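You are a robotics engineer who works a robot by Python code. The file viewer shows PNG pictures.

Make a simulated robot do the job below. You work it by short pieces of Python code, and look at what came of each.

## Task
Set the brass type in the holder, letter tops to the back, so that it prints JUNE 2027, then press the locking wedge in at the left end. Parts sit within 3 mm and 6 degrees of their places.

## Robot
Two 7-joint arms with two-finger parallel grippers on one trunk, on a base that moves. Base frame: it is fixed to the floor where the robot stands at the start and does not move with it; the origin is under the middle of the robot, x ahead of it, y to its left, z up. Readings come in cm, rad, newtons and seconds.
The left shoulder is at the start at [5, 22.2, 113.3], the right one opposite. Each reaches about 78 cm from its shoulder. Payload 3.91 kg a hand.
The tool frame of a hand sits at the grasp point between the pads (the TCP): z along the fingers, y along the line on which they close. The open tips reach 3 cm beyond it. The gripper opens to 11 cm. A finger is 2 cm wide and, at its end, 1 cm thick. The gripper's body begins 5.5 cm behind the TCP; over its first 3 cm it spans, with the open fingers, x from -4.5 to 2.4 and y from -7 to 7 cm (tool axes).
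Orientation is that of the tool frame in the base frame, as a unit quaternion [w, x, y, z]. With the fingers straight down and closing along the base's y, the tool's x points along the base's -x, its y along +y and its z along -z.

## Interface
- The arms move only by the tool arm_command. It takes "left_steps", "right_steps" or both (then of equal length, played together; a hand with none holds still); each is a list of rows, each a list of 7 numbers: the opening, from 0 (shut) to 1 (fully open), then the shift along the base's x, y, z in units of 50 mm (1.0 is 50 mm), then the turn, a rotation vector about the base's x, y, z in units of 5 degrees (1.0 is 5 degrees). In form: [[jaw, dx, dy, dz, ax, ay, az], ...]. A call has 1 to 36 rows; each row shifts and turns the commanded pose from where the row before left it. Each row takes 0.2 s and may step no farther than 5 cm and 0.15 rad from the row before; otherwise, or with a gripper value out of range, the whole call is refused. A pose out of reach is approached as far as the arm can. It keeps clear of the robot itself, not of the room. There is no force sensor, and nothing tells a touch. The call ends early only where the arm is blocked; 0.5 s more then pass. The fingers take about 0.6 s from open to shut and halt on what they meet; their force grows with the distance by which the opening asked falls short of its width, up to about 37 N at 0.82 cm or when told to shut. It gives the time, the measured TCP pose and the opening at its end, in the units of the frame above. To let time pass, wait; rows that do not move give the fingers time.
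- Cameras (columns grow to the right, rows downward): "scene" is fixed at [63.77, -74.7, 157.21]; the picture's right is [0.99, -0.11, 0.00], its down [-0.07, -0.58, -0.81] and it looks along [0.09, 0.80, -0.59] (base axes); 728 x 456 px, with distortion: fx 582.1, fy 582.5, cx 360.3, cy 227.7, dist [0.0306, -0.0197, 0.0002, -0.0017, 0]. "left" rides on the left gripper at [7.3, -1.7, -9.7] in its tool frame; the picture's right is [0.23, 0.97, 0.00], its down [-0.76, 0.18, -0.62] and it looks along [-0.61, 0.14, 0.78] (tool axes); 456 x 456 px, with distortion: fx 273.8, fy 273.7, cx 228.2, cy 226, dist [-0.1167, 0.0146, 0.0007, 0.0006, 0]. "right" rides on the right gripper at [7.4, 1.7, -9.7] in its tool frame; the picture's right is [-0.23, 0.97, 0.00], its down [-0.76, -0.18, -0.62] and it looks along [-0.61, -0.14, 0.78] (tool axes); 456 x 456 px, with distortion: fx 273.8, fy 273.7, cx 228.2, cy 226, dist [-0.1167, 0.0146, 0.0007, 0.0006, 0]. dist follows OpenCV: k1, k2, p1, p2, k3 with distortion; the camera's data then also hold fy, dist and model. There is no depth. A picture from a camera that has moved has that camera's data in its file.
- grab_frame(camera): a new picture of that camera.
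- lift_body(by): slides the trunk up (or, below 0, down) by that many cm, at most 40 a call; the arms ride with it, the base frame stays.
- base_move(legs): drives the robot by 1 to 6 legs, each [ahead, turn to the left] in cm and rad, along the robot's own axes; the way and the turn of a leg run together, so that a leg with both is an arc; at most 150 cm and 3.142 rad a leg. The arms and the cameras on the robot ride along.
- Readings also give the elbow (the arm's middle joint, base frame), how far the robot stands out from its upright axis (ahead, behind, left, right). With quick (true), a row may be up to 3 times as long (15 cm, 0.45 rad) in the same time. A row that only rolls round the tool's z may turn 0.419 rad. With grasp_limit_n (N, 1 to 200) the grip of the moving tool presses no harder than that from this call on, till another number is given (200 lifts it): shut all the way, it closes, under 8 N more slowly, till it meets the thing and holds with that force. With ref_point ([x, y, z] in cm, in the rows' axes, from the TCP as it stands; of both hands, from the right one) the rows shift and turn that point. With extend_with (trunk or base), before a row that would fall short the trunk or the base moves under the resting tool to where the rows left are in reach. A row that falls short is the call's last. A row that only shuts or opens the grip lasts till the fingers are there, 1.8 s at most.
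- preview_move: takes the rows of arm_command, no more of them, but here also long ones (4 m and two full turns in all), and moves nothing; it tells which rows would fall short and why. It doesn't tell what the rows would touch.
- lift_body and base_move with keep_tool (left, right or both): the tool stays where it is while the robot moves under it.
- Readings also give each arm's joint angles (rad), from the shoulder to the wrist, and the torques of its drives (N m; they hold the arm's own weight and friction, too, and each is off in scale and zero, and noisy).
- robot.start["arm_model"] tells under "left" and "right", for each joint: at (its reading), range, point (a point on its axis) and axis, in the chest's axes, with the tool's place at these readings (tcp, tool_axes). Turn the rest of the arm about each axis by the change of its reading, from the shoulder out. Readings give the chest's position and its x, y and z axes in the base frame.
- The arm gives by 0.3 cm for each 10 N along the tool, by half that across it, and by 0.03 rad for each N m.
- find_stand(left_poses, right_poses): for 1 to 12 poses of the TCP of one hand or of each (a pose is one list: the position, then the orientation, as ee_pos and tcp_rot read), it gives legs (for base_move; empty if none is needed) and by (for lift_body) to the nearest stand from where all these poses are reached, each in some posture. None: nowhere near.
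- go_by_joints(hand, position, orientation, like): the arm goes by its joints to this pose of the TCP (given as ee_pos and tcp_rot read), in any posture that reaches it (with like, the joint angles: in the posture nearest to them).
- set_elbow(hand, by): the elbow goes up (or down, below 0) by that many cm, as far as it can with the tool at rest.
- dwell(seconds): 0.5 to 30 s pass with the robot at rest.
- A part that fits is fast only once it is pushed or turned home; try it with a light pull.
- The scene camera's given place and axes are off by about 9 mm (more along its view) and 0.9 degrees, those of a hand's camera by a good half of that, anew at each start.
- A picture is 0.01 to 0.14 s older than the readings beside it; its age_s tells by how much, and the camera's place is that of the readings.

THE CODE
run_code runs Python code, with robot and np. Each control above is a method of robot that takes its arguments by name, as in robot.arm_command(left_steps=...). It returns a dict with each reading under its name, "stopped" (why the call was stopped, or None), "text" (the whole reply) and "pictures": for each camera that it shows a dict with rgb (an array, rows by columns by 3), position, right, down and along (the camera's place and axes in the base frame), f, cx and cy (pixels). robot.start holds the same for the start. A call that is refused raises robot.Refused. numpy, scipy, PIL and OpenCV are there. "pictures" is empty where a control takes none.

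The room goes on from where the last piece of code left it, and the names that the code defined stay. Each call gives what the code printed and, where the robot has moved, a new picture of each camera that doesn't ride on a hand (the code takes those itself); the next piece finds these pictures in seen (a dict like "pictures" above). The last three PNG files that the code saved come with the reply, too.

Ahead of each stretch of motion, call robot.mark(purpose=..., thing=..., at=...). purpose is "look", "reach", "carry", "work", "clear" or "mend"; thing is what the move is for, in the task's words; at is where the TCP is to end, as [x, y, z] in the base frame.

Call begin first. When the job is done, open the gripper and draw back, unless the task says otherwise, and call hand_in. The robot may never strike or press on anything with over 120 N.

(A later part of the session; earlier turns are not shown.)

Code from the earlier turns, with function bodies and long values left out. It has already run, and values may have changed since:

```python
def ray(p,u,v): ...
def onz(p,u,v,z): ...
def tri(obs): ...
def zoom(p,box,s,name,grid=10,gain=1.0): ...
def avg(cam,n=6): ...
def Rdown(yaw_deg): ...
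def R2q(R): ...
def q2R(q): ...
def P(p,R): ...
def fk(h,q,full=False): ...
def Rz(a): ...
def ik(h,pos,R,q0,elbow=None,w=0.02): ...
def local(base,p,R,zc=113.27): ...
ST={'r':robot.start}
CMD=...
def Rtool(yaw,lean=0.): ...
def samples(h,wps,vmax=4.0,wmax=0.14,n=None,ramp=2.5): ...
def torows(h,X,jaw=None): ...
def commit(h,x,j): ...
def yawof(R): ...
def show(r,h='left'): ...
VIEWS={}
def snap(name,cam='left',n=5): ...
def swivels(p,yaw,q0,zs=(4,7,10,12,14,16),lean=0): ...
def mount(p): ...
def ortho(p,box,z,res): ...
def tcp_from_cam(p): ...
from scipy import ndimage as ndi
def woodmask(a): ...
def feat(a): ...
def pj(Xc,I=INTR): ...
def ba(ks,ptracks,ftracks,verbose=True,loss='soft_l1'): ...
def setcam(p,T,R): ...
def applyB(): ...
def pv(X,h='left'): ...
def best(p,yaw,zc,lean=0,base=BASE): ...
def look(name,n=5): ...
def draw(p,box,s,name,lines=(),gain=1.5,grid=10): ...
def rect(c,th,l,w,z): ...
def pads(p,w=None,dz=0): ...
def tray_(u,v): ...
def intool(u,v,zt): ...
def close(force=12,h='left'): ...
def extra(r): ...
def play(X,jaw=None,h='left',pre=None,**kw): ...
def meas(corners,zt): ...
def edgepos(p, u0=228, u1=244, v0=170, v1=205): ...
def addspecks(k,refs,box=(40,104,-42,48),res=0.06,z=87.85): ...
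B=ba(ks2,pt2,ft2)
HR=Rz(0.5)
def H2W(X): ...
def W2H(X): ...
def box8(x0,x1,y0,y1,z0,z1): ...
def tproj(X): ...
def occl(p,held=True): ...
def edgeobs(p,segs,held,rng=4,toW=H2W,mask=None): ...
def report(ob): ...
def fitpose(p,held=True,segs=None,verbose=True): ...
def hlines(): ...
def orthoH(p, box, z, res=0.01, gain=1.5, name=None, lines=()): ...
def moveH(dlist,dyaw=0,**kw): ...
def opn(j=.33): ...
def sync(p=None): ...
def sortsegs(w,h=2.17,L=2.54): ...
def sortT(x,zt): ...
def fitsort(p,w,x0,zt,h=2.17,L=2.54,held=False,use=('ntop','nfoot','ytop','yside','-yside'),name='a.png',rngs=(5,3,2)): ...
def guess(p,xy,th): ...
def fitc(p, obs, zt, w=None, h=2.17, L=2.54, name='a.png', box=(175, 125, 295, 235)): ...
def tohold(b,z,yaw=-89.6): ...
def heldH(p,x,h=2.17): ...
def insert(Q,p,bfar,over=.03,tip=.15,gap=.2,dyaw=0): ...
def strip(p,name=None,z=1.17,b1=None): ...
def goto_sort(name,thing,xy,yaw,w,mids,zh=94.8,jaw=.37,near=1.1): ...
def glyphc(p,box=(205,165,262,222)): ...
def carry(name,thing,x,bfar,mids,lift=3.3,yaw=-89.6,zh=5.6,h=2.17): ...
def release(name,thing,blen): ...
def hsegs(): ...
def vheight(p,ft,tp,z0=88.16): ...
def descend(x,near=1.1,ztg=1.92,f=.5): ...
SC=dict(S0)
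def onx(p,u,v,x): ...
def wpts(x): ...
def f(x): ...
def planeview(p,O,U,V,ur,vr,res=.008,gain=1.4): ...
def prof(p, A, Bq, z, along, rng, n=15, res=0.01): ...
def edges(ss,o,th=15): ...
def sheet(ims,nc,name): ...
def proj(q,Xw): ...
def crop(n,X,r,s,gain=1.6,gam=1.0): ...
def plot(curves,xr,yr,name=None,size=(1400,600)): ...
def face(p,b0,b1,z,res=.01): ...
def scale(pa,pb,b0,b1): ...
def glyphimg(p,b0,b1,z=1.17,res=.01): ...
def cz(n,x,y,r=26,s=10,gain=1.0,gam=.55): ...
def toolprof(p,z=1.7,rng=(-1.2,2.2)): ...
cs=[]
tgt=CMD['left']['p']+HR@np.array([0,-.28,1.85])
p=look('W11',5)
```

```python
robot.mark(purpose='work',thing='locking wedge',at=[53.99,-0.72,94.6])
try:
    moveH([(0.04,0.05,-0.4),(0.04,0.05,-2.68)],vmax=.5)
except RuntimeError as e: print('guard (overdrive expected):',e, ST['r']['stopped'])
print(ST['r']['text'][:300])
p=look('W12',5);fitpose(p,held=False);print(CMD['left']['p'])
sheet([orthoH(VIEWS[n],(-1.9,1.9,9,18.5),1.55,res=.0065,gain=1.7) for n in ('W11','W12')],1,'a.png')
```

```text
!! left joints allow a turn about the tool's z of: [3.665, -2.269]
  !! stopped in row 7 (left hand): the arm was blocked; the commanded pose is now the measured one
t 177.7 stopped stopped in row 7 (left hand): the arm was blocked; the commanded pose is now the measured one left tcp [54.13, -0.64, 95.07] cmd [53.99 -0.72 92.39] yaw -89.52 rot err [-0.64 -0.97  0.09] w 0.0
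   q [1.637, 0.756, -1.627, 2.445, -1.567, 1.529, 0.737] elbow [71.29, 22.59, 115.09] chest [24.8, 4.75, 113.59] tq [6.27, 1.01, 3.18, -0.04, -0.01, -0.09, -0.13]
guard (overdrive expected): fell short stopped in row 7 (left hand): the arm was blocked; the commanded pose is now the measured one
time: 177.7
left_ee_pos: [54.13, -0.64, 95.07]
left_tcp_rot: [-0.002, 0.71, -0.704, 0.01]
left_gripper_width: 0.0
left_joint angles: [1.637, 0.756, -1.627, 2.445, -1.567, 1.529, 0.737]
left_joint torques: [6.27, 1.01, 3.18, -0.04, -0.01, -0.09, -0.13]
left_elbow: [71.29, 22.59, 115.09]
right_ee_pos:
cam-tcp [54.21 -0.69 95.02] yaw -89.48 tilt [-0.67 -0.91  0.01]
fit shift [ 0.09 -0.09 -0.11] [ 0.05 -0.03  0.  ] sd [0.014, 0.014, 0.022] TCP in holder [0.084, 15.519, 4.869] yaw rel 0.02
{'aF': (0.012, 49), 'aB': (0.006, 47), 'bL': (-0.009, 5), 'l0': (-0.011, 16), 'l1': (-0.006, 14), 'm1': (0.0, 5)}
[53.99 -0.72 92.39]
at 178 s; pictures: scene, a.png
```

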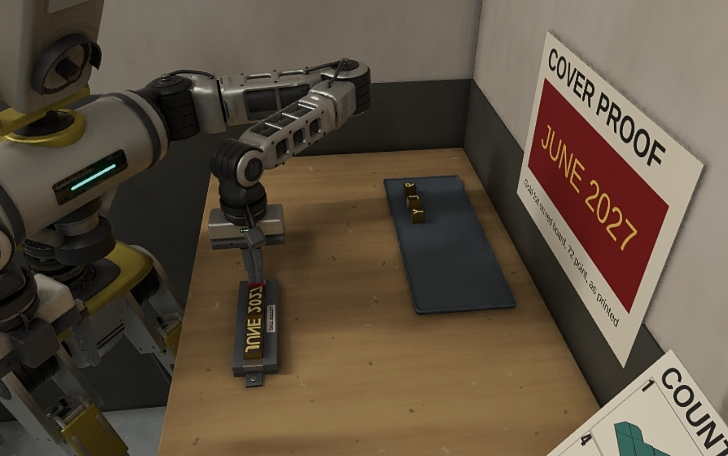

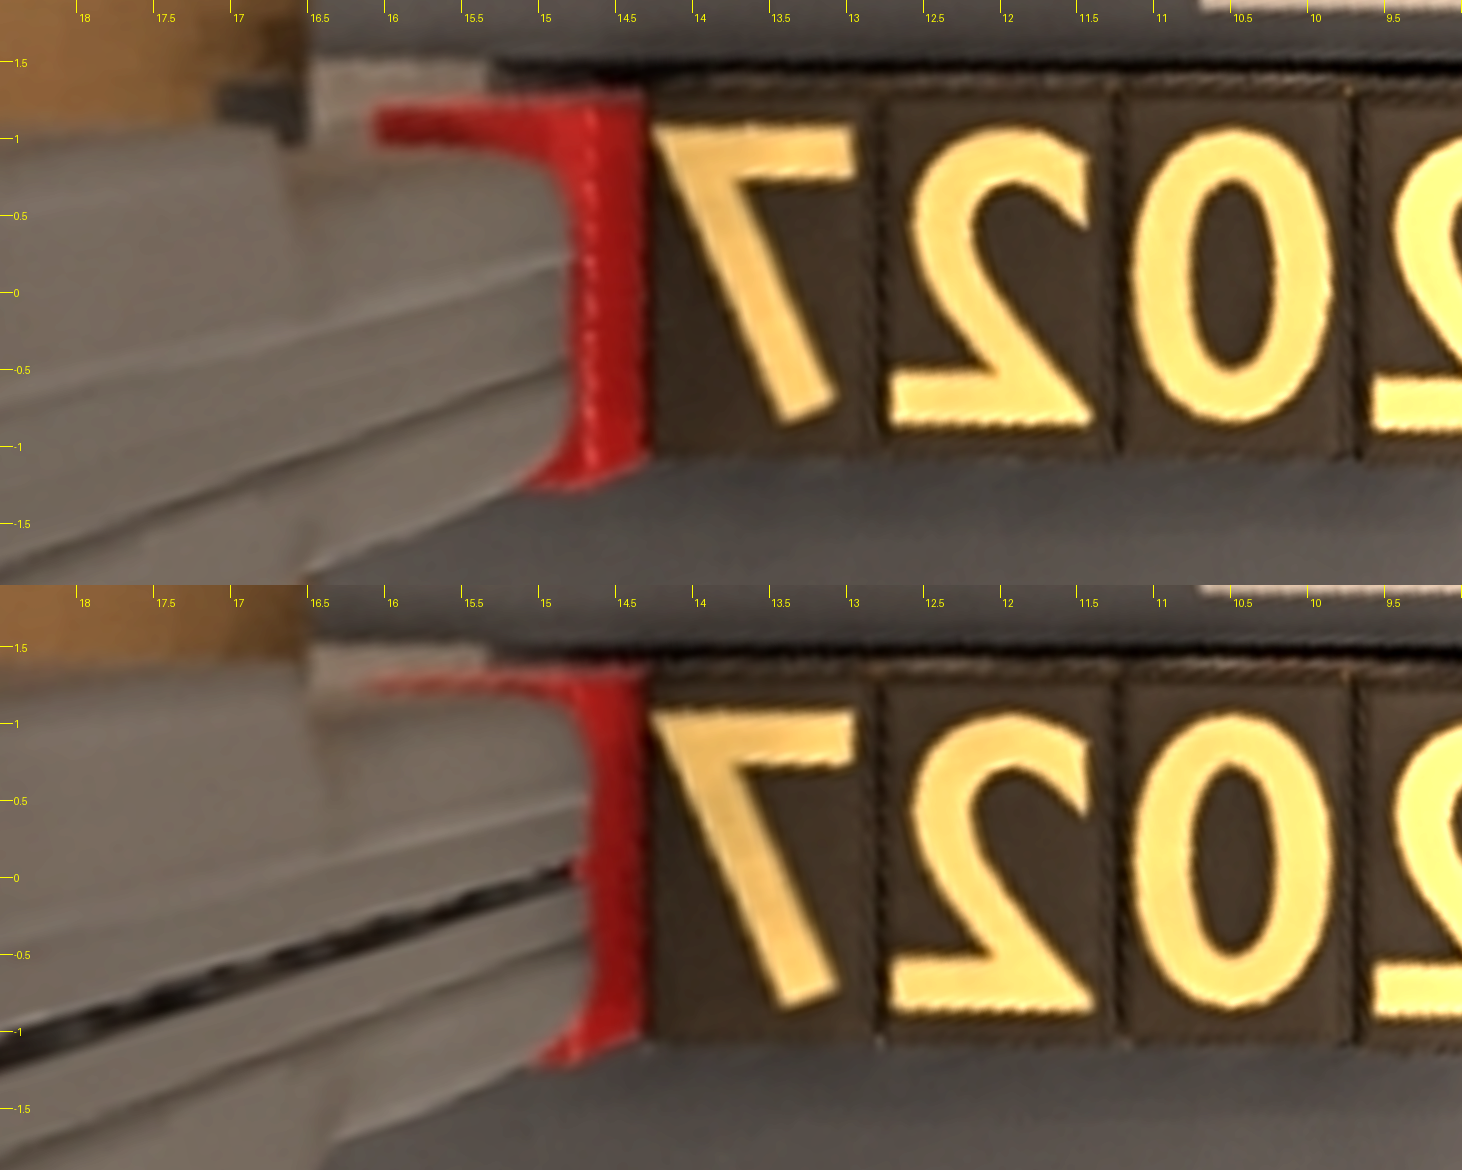

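```python
CMD['left']['p']=np.array([54.1,-0.68,95.0])   # the aim is now the measured pose
X=samples('left',[(54.1,-0.68,97.0,-89.6),(55.0,-4.0,101.0,-89.6),(56.0,-9.5,103.0,-89.6)],vmax=2.5)
print(np.round(X,2));pv(X)
```

```text
[[ 54.1   -0.68  95.48 -89.6    0.  ]
 [ 54.1   -0.68  96.92 -89.6    0.  ]
 [ 54.39  -1.69  99.01 -89.6    0.  ]
 [ 54.86  -3.42 100.6  -89.6    0.  ]
 [ 55.3   -5.44 101.8  -89.6    0.  ]
 [ 55.7   -7.65 102.63 -89.6    0.  ]
 [ 55.93  -9.03 102.93 -89.6    0.  ]
 [ 56.    -9.5  103.   -89.6    0.  ]]
at 178 s; pictures: scene
```

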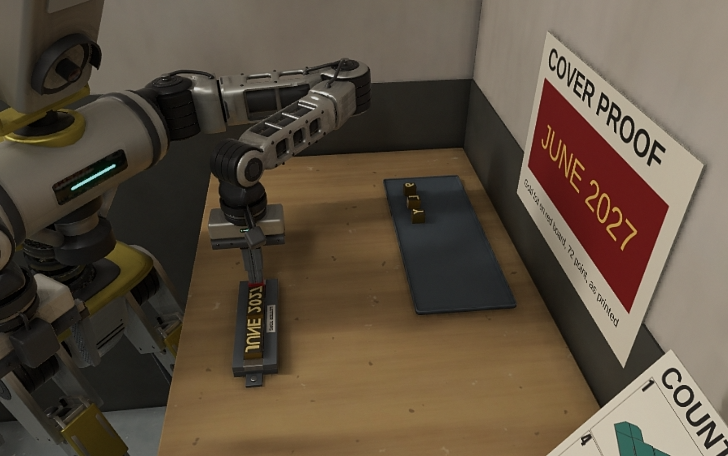

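```python
J=np.array([0,0,.4,.8,1,1,1,1.])
print(robot.preview_move(left_steps=torows('left',X,J))['text'][:400])
robot.mark(purpose='clear',thing='locking wedge',at=[56.0,-9.5,103.0])
play(X,jaw=J)
p=look('F1',8);fitpose(p,held=False)
zoom(p,(0,0,456,340),3,'a.png',grid=0,gain=1.3)
orthoH(p,(-3.2,3.8,-1.5,18.5),1.17,res=.011,name='b.png',gain=1.6)
```

```text
every row is in reach
  !! left joints allow a turn about the tool's z of: [3.665, -2.443]
t 179.8 stopped None left tcp [56.03, -9.35, 102.75] cmd [ 56.   -9.5 103. ] yaw -89.52 rot err [-0.73 -0.89  0.09] w 10.97
   q [1.768, 0.51, -1.487, 2.07, -1.353, 1.642, 0.623] elbow [70.44, 15.35, 119.05] chest [24.8, 4.69, 113.75] tq [9.85, 1.22, 5.61, -0.83, -0.08, -0.09, -0.08]
cam-tcp [ 56.19  -9.45 102.87] yaw -89.47 tilt [-0.74 -0.77  0.  ]
fit shift [ 0.07  0.01 -0.04] [ 0.03 -0.02  0.01] sd [0.026, 0.025, 0.028] TCP in holder [1.929, 6.86, 12.701] yaw rel 0.05
{'aF': (0.0, 91), 'aB': (0.02, 77), 'bR': (-0.008, 13), 'bL': (-0.017, 29), 'l0': (0.0, 27), 'l1': (-0.011, 27), 'm0': (0.0, 5), 'm1': (0.0, 5)}
at 180 s; pictures: scene, a.png, b.png
```

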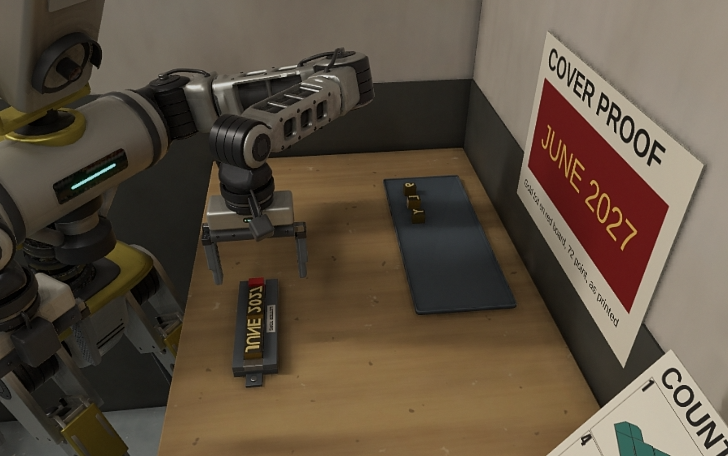

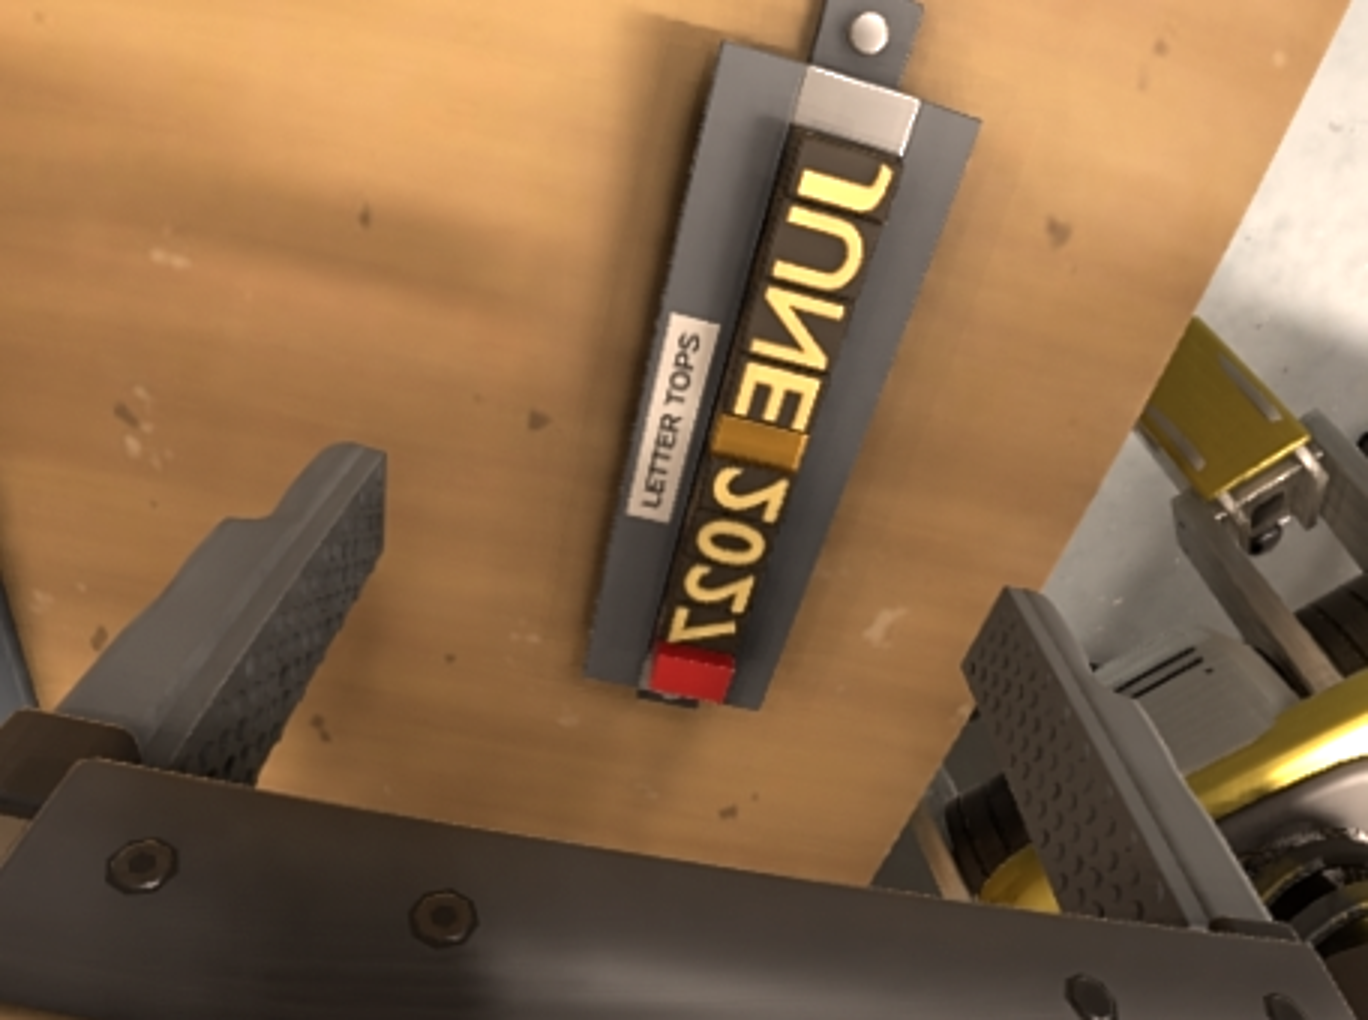

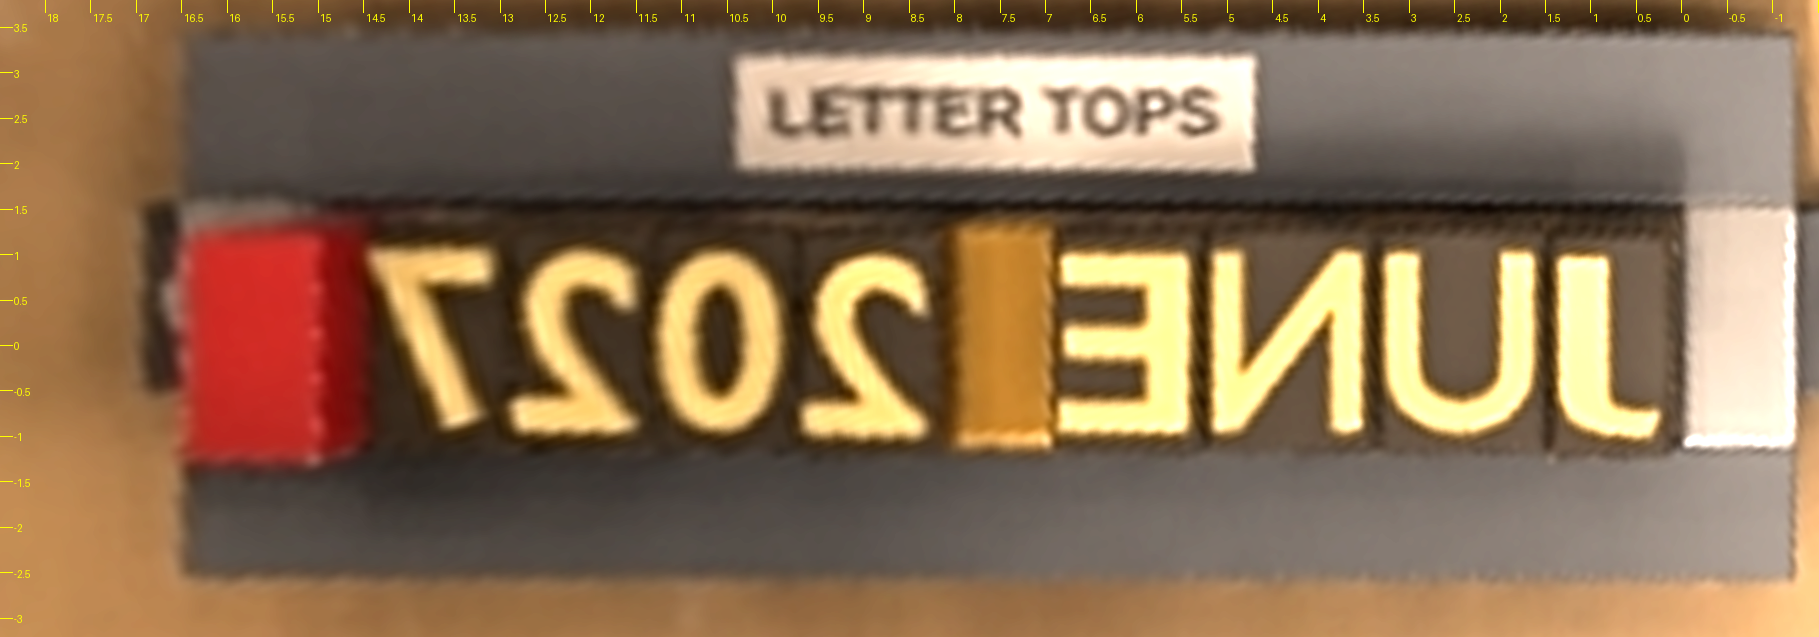

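```python
pr=avg('right',6);zoom(pr,(0,0,456,456),3,'a.png',grid=0,gain=1.4)
ps=snap('sF','scene',10)
zoom(ps,(228,268,288,328),16,'b.png',grid=5,gain=1.8)
zoom(VIEWS['F1'],(200,195,260,245),18,'c.png',grid=5,gain=1.6)
print(SC if not isinstance(SC,dict) else {k:v for k,v in SC.items() if k!='rgb'})
```

```text
{'position': array([ 64.33, -75.17, 156.06]), 'right': array([ 0.99, -0.1 , -0.  ]), 'down': array([-0.06, -0.59, -0.81]), 'along': array([ 0.08,  0.8 , -0.59]), 'f': 582.1, 'cx': 360.3, 'cy': 227.7, 'fy': 582.5, 'dist': array([ 0.03, -0.02,  0.  , -0.  ,  0.  ]), 'model': 'radial', 'age_s': 0.021}
at 180 s; pictures: a.png, b.png, c.png
```

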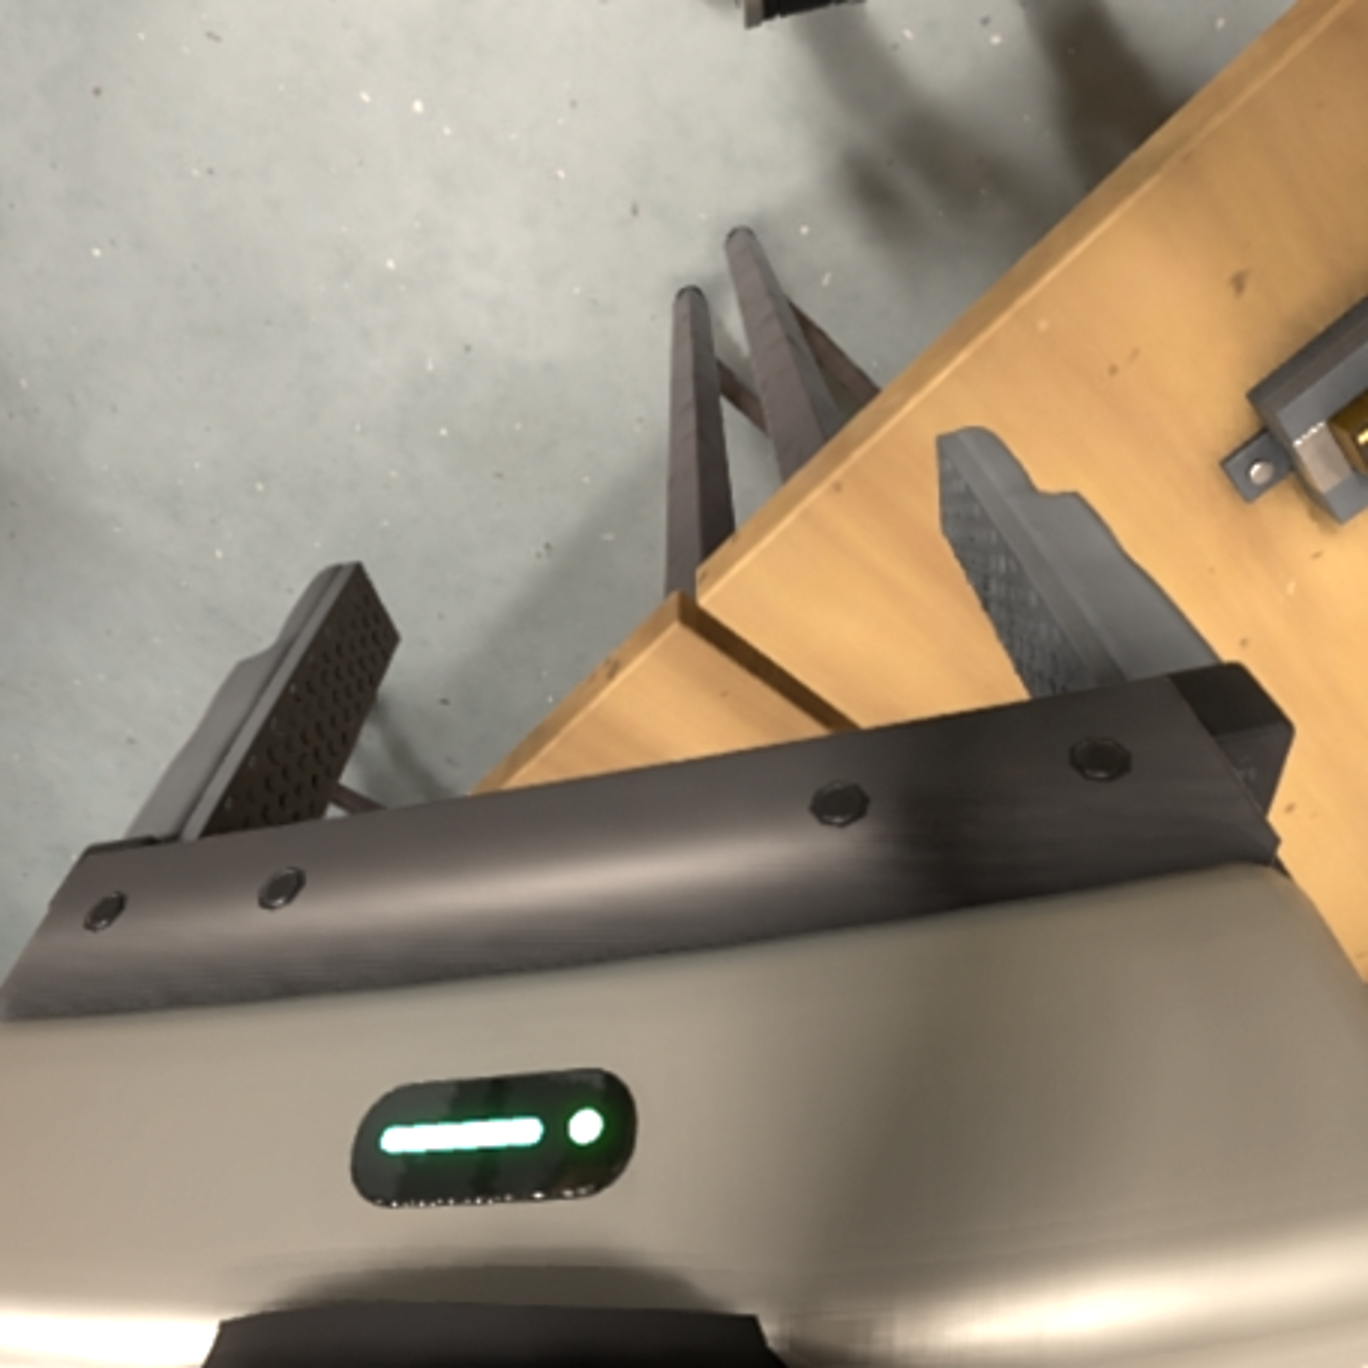

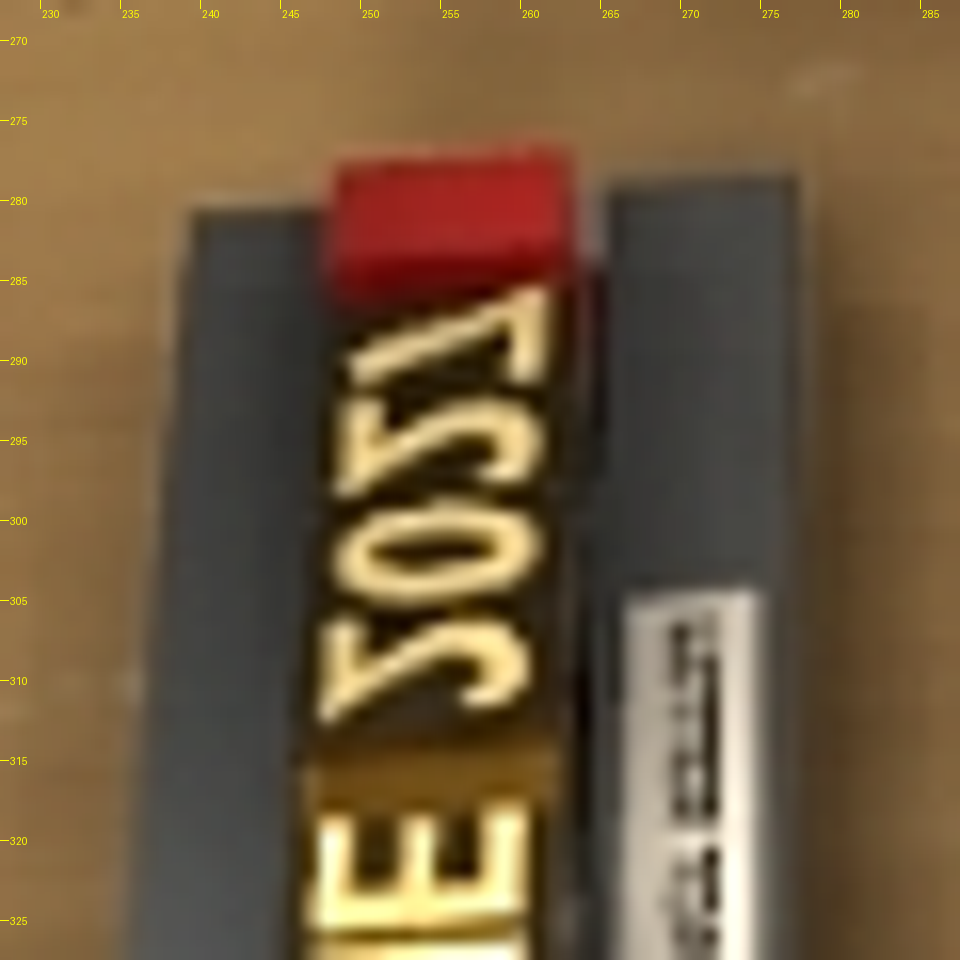

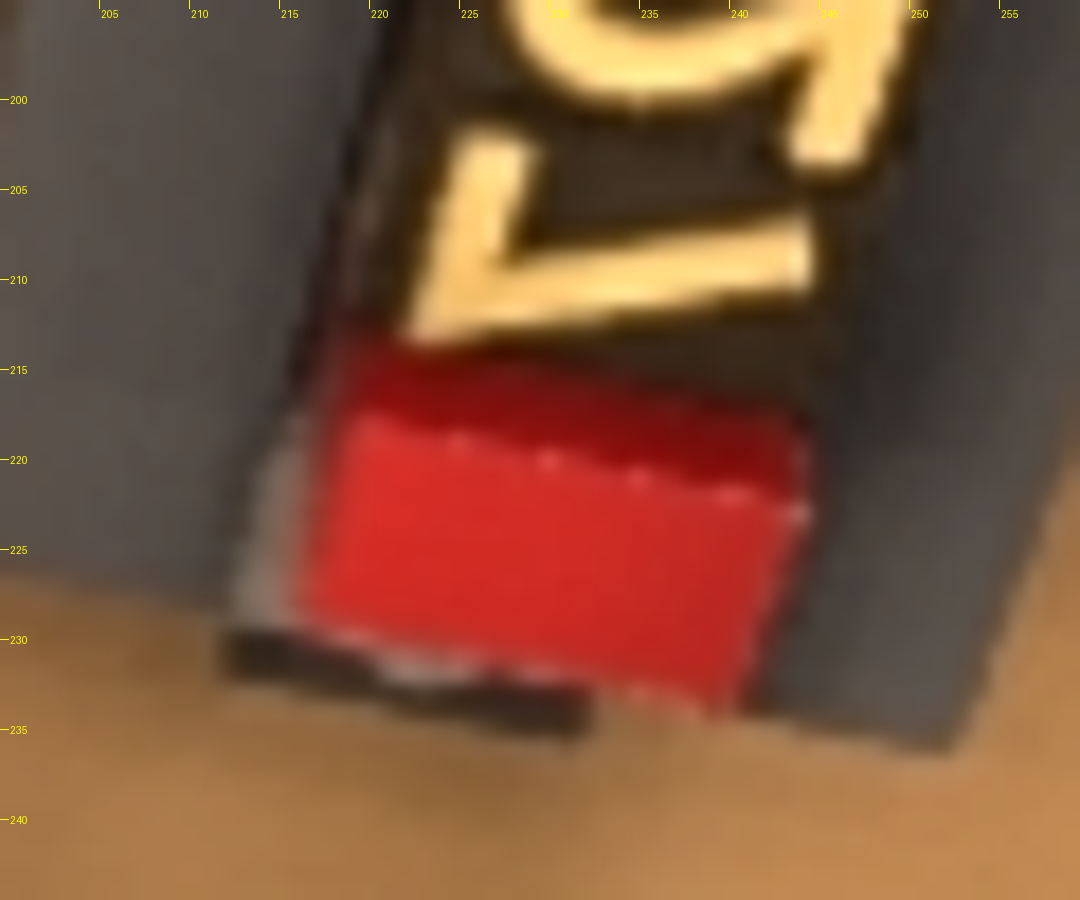

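```python
def toolglyph(p,z=1.85,res=.01):
    xs=np.arange(-.9,1.6,res);ys=np.arange(-1.1,1.1,res);Xm,Ym=np.meshgrid(xs,ys)
    uv=pj((np.c_[Xm.ravel(),Ym.ravel(),np.full(Xm.size,z)]-B['mp'])@B['mR'],p).reshape(*Xm.shape,2)
    c=[ndi.map_coordinates(p['rgb'][...,i].astype(float),[uv[...,1],uv[...,0]],order=3) for i in range(3)]
    g=c[1];m=(g>(np.percentile(g,30)+np.percentile(g,90))/2)&(c[0]>1.2*c[2])
    lab,nl=ndi.label(m);k=lab[ndi.center_of_mass(m)[0].__int__(),:];k=np.argmax(np.bincount(lab[:,60:190].ravel())[1:])+1;m=lab==k
    return np.array([Xm[m].mean(),Ym[m].mean(),Ym[m].std()])
for k in 'UNEAOBV':
    a,b=toolglyph(VIEWS[k+'2']),toolglyph(VIEWS[k+'3']);c=toolglyph(VIEWS[k+'4']);print(k,a.round(3),b.round(3),c.round(3))
cs=[]
for n in ['W10','W11','F1']:
    q=VIEWS[n];ss=np.arange(13.5,17.5,.005);o=0
    for a in ((.95,1.05) if n=='W11' else np.linspace(-.8,.8,17)):
        uv=proj(q,H2W(np.c_[np.full(len(ss),a),ss,np.full(len(ss),1.7)]));o=o+ndi.map_coordinates(q['rgb'][...,0].astype(float)-q['rgb'][...,1],[uv[:,1],uv[:,0]],order=3)
    cs.append((n,ss,o/o.max()*100))
plot(cs,(13.5,17.5),(0,110),'a.png')
sheet([orthoH(VIEWS[n],(-2,2,12.5,17.5),1.7,res=.006,gain=1.6) for n in ('W10','F1')],2,'b.png')
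```

```text
U [0.1  0.17 0.56] [0.16 0.11 0.57] [0.14 0.12 0.57]
N [0.01 0.01 0.49] [-0.03  0.08  0.52] [-0.05  0.08  0.52]
E [0.43 0.06 0.63] [0.48 0.09 0.63] [0.47 0.09 0.63]
A [0.34 0.14 0.64] [0.35 0.12 0.64] [0.34 0.12 0.64]
O [0.36 0.09 0.54] [0.36 0.08 0.54] [0.35 0.07 0.54]
B [0.13 0.18 0.66] [0.11 0.16 0.66] [0.11 0.16 0.66]
V [ 0.55 -0.17  0.59] [ 0.55 -0.18  0.59] [ 0.55 -0.18  0.58]
at 180 s; pictures: a.png, b.png
```

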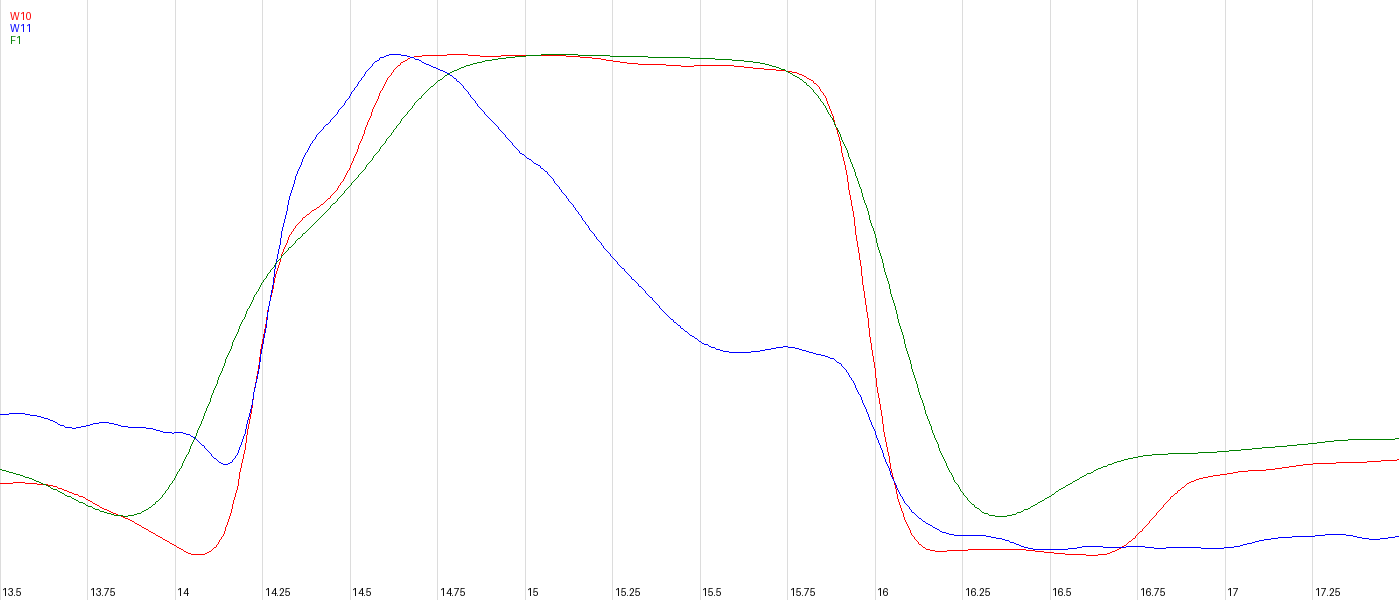

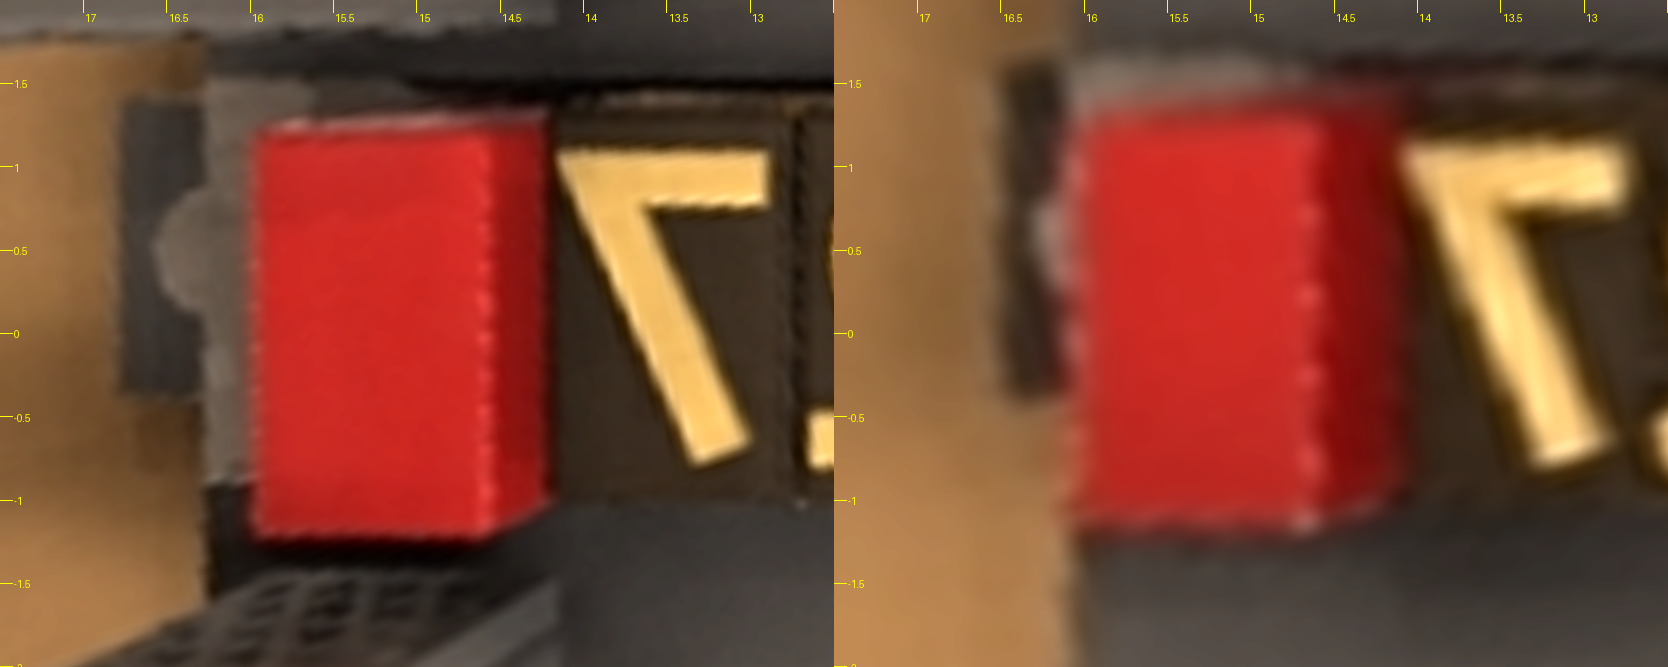

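```python
cs=[]
for n in ('sc_now','sF'):
    a=VIEWS[n]['rgb'].astype(float);vs=np.arange(272,300,.05)
    R_=np.mean([ndi.map_coordinates(a[...,0]-a[...,1]*1.0,[vs,np.full(len(vs),u)],order=3) for u in np.arange(251,260)],0)
    G_=np.mean([ndi.map_coordinates(a[...,1],[vs,np.full(len(vs),u)],order=3) for u in np.arange(251,260)],0)
    lo=G_[(vs>279)&(vs<282)].mean();hi=G_[vs<274.5].mean();i=np.argmax(G_<(lo+hi)/2)
    pk=R_[(vs>279)&(vs<282)].mean();j=np.argmax((vs>282)&(R_<.5*pk))
    print(n,'far top edge v %.2f'%vs[i],'foot of red at the 7 v %.2f'%vs[j])
    cs+= [(n+' r-g',vs/10,R_),(n+' g',vs/10,G_)]
plot(cs,(27.2,30),(0,120),'a.png')
sheet([zoom(VIEWS[n],(235,268,280,305),16,None,grid=5,gain=1.8) for n in ('sc_now','sF')],2,'b.png')
```

```text
sc_now far top edge v 277.90 foot of red at the 7 v 286.00
sF far top edge v 277.50 foot of red at the 7 v 285.75
at 180 s; pictures: a.png, b.png
```

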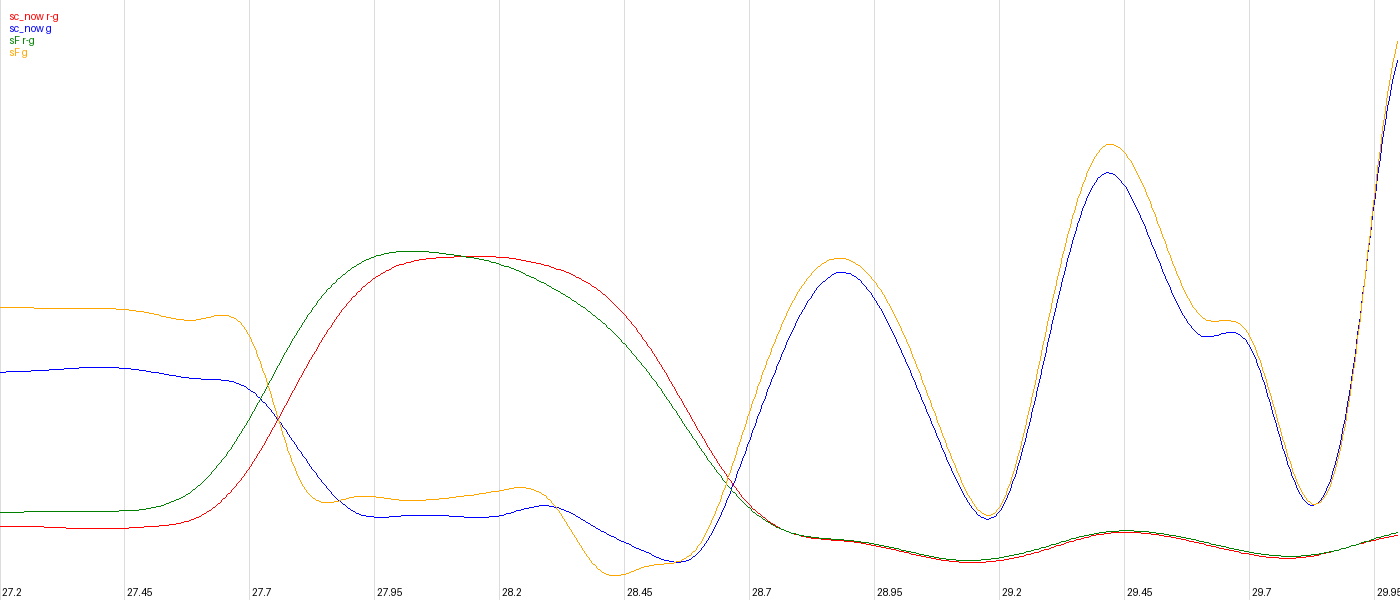

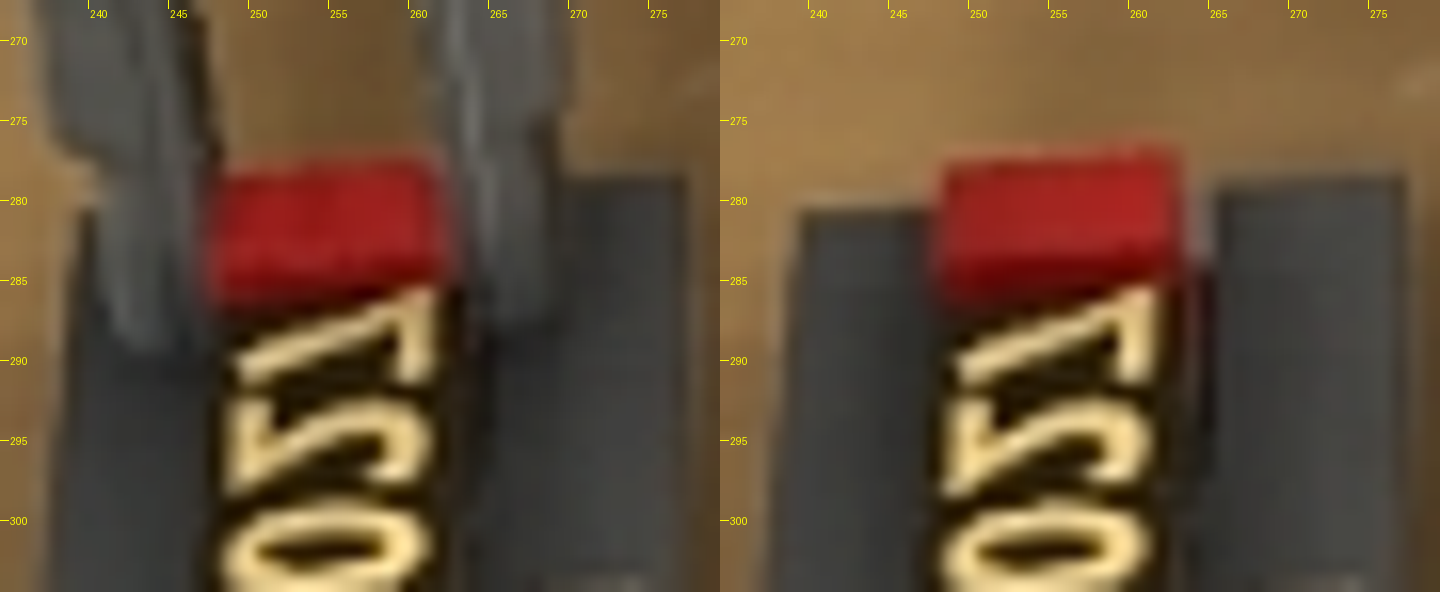

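Request:
hand_in()

```text
Handed in.
```

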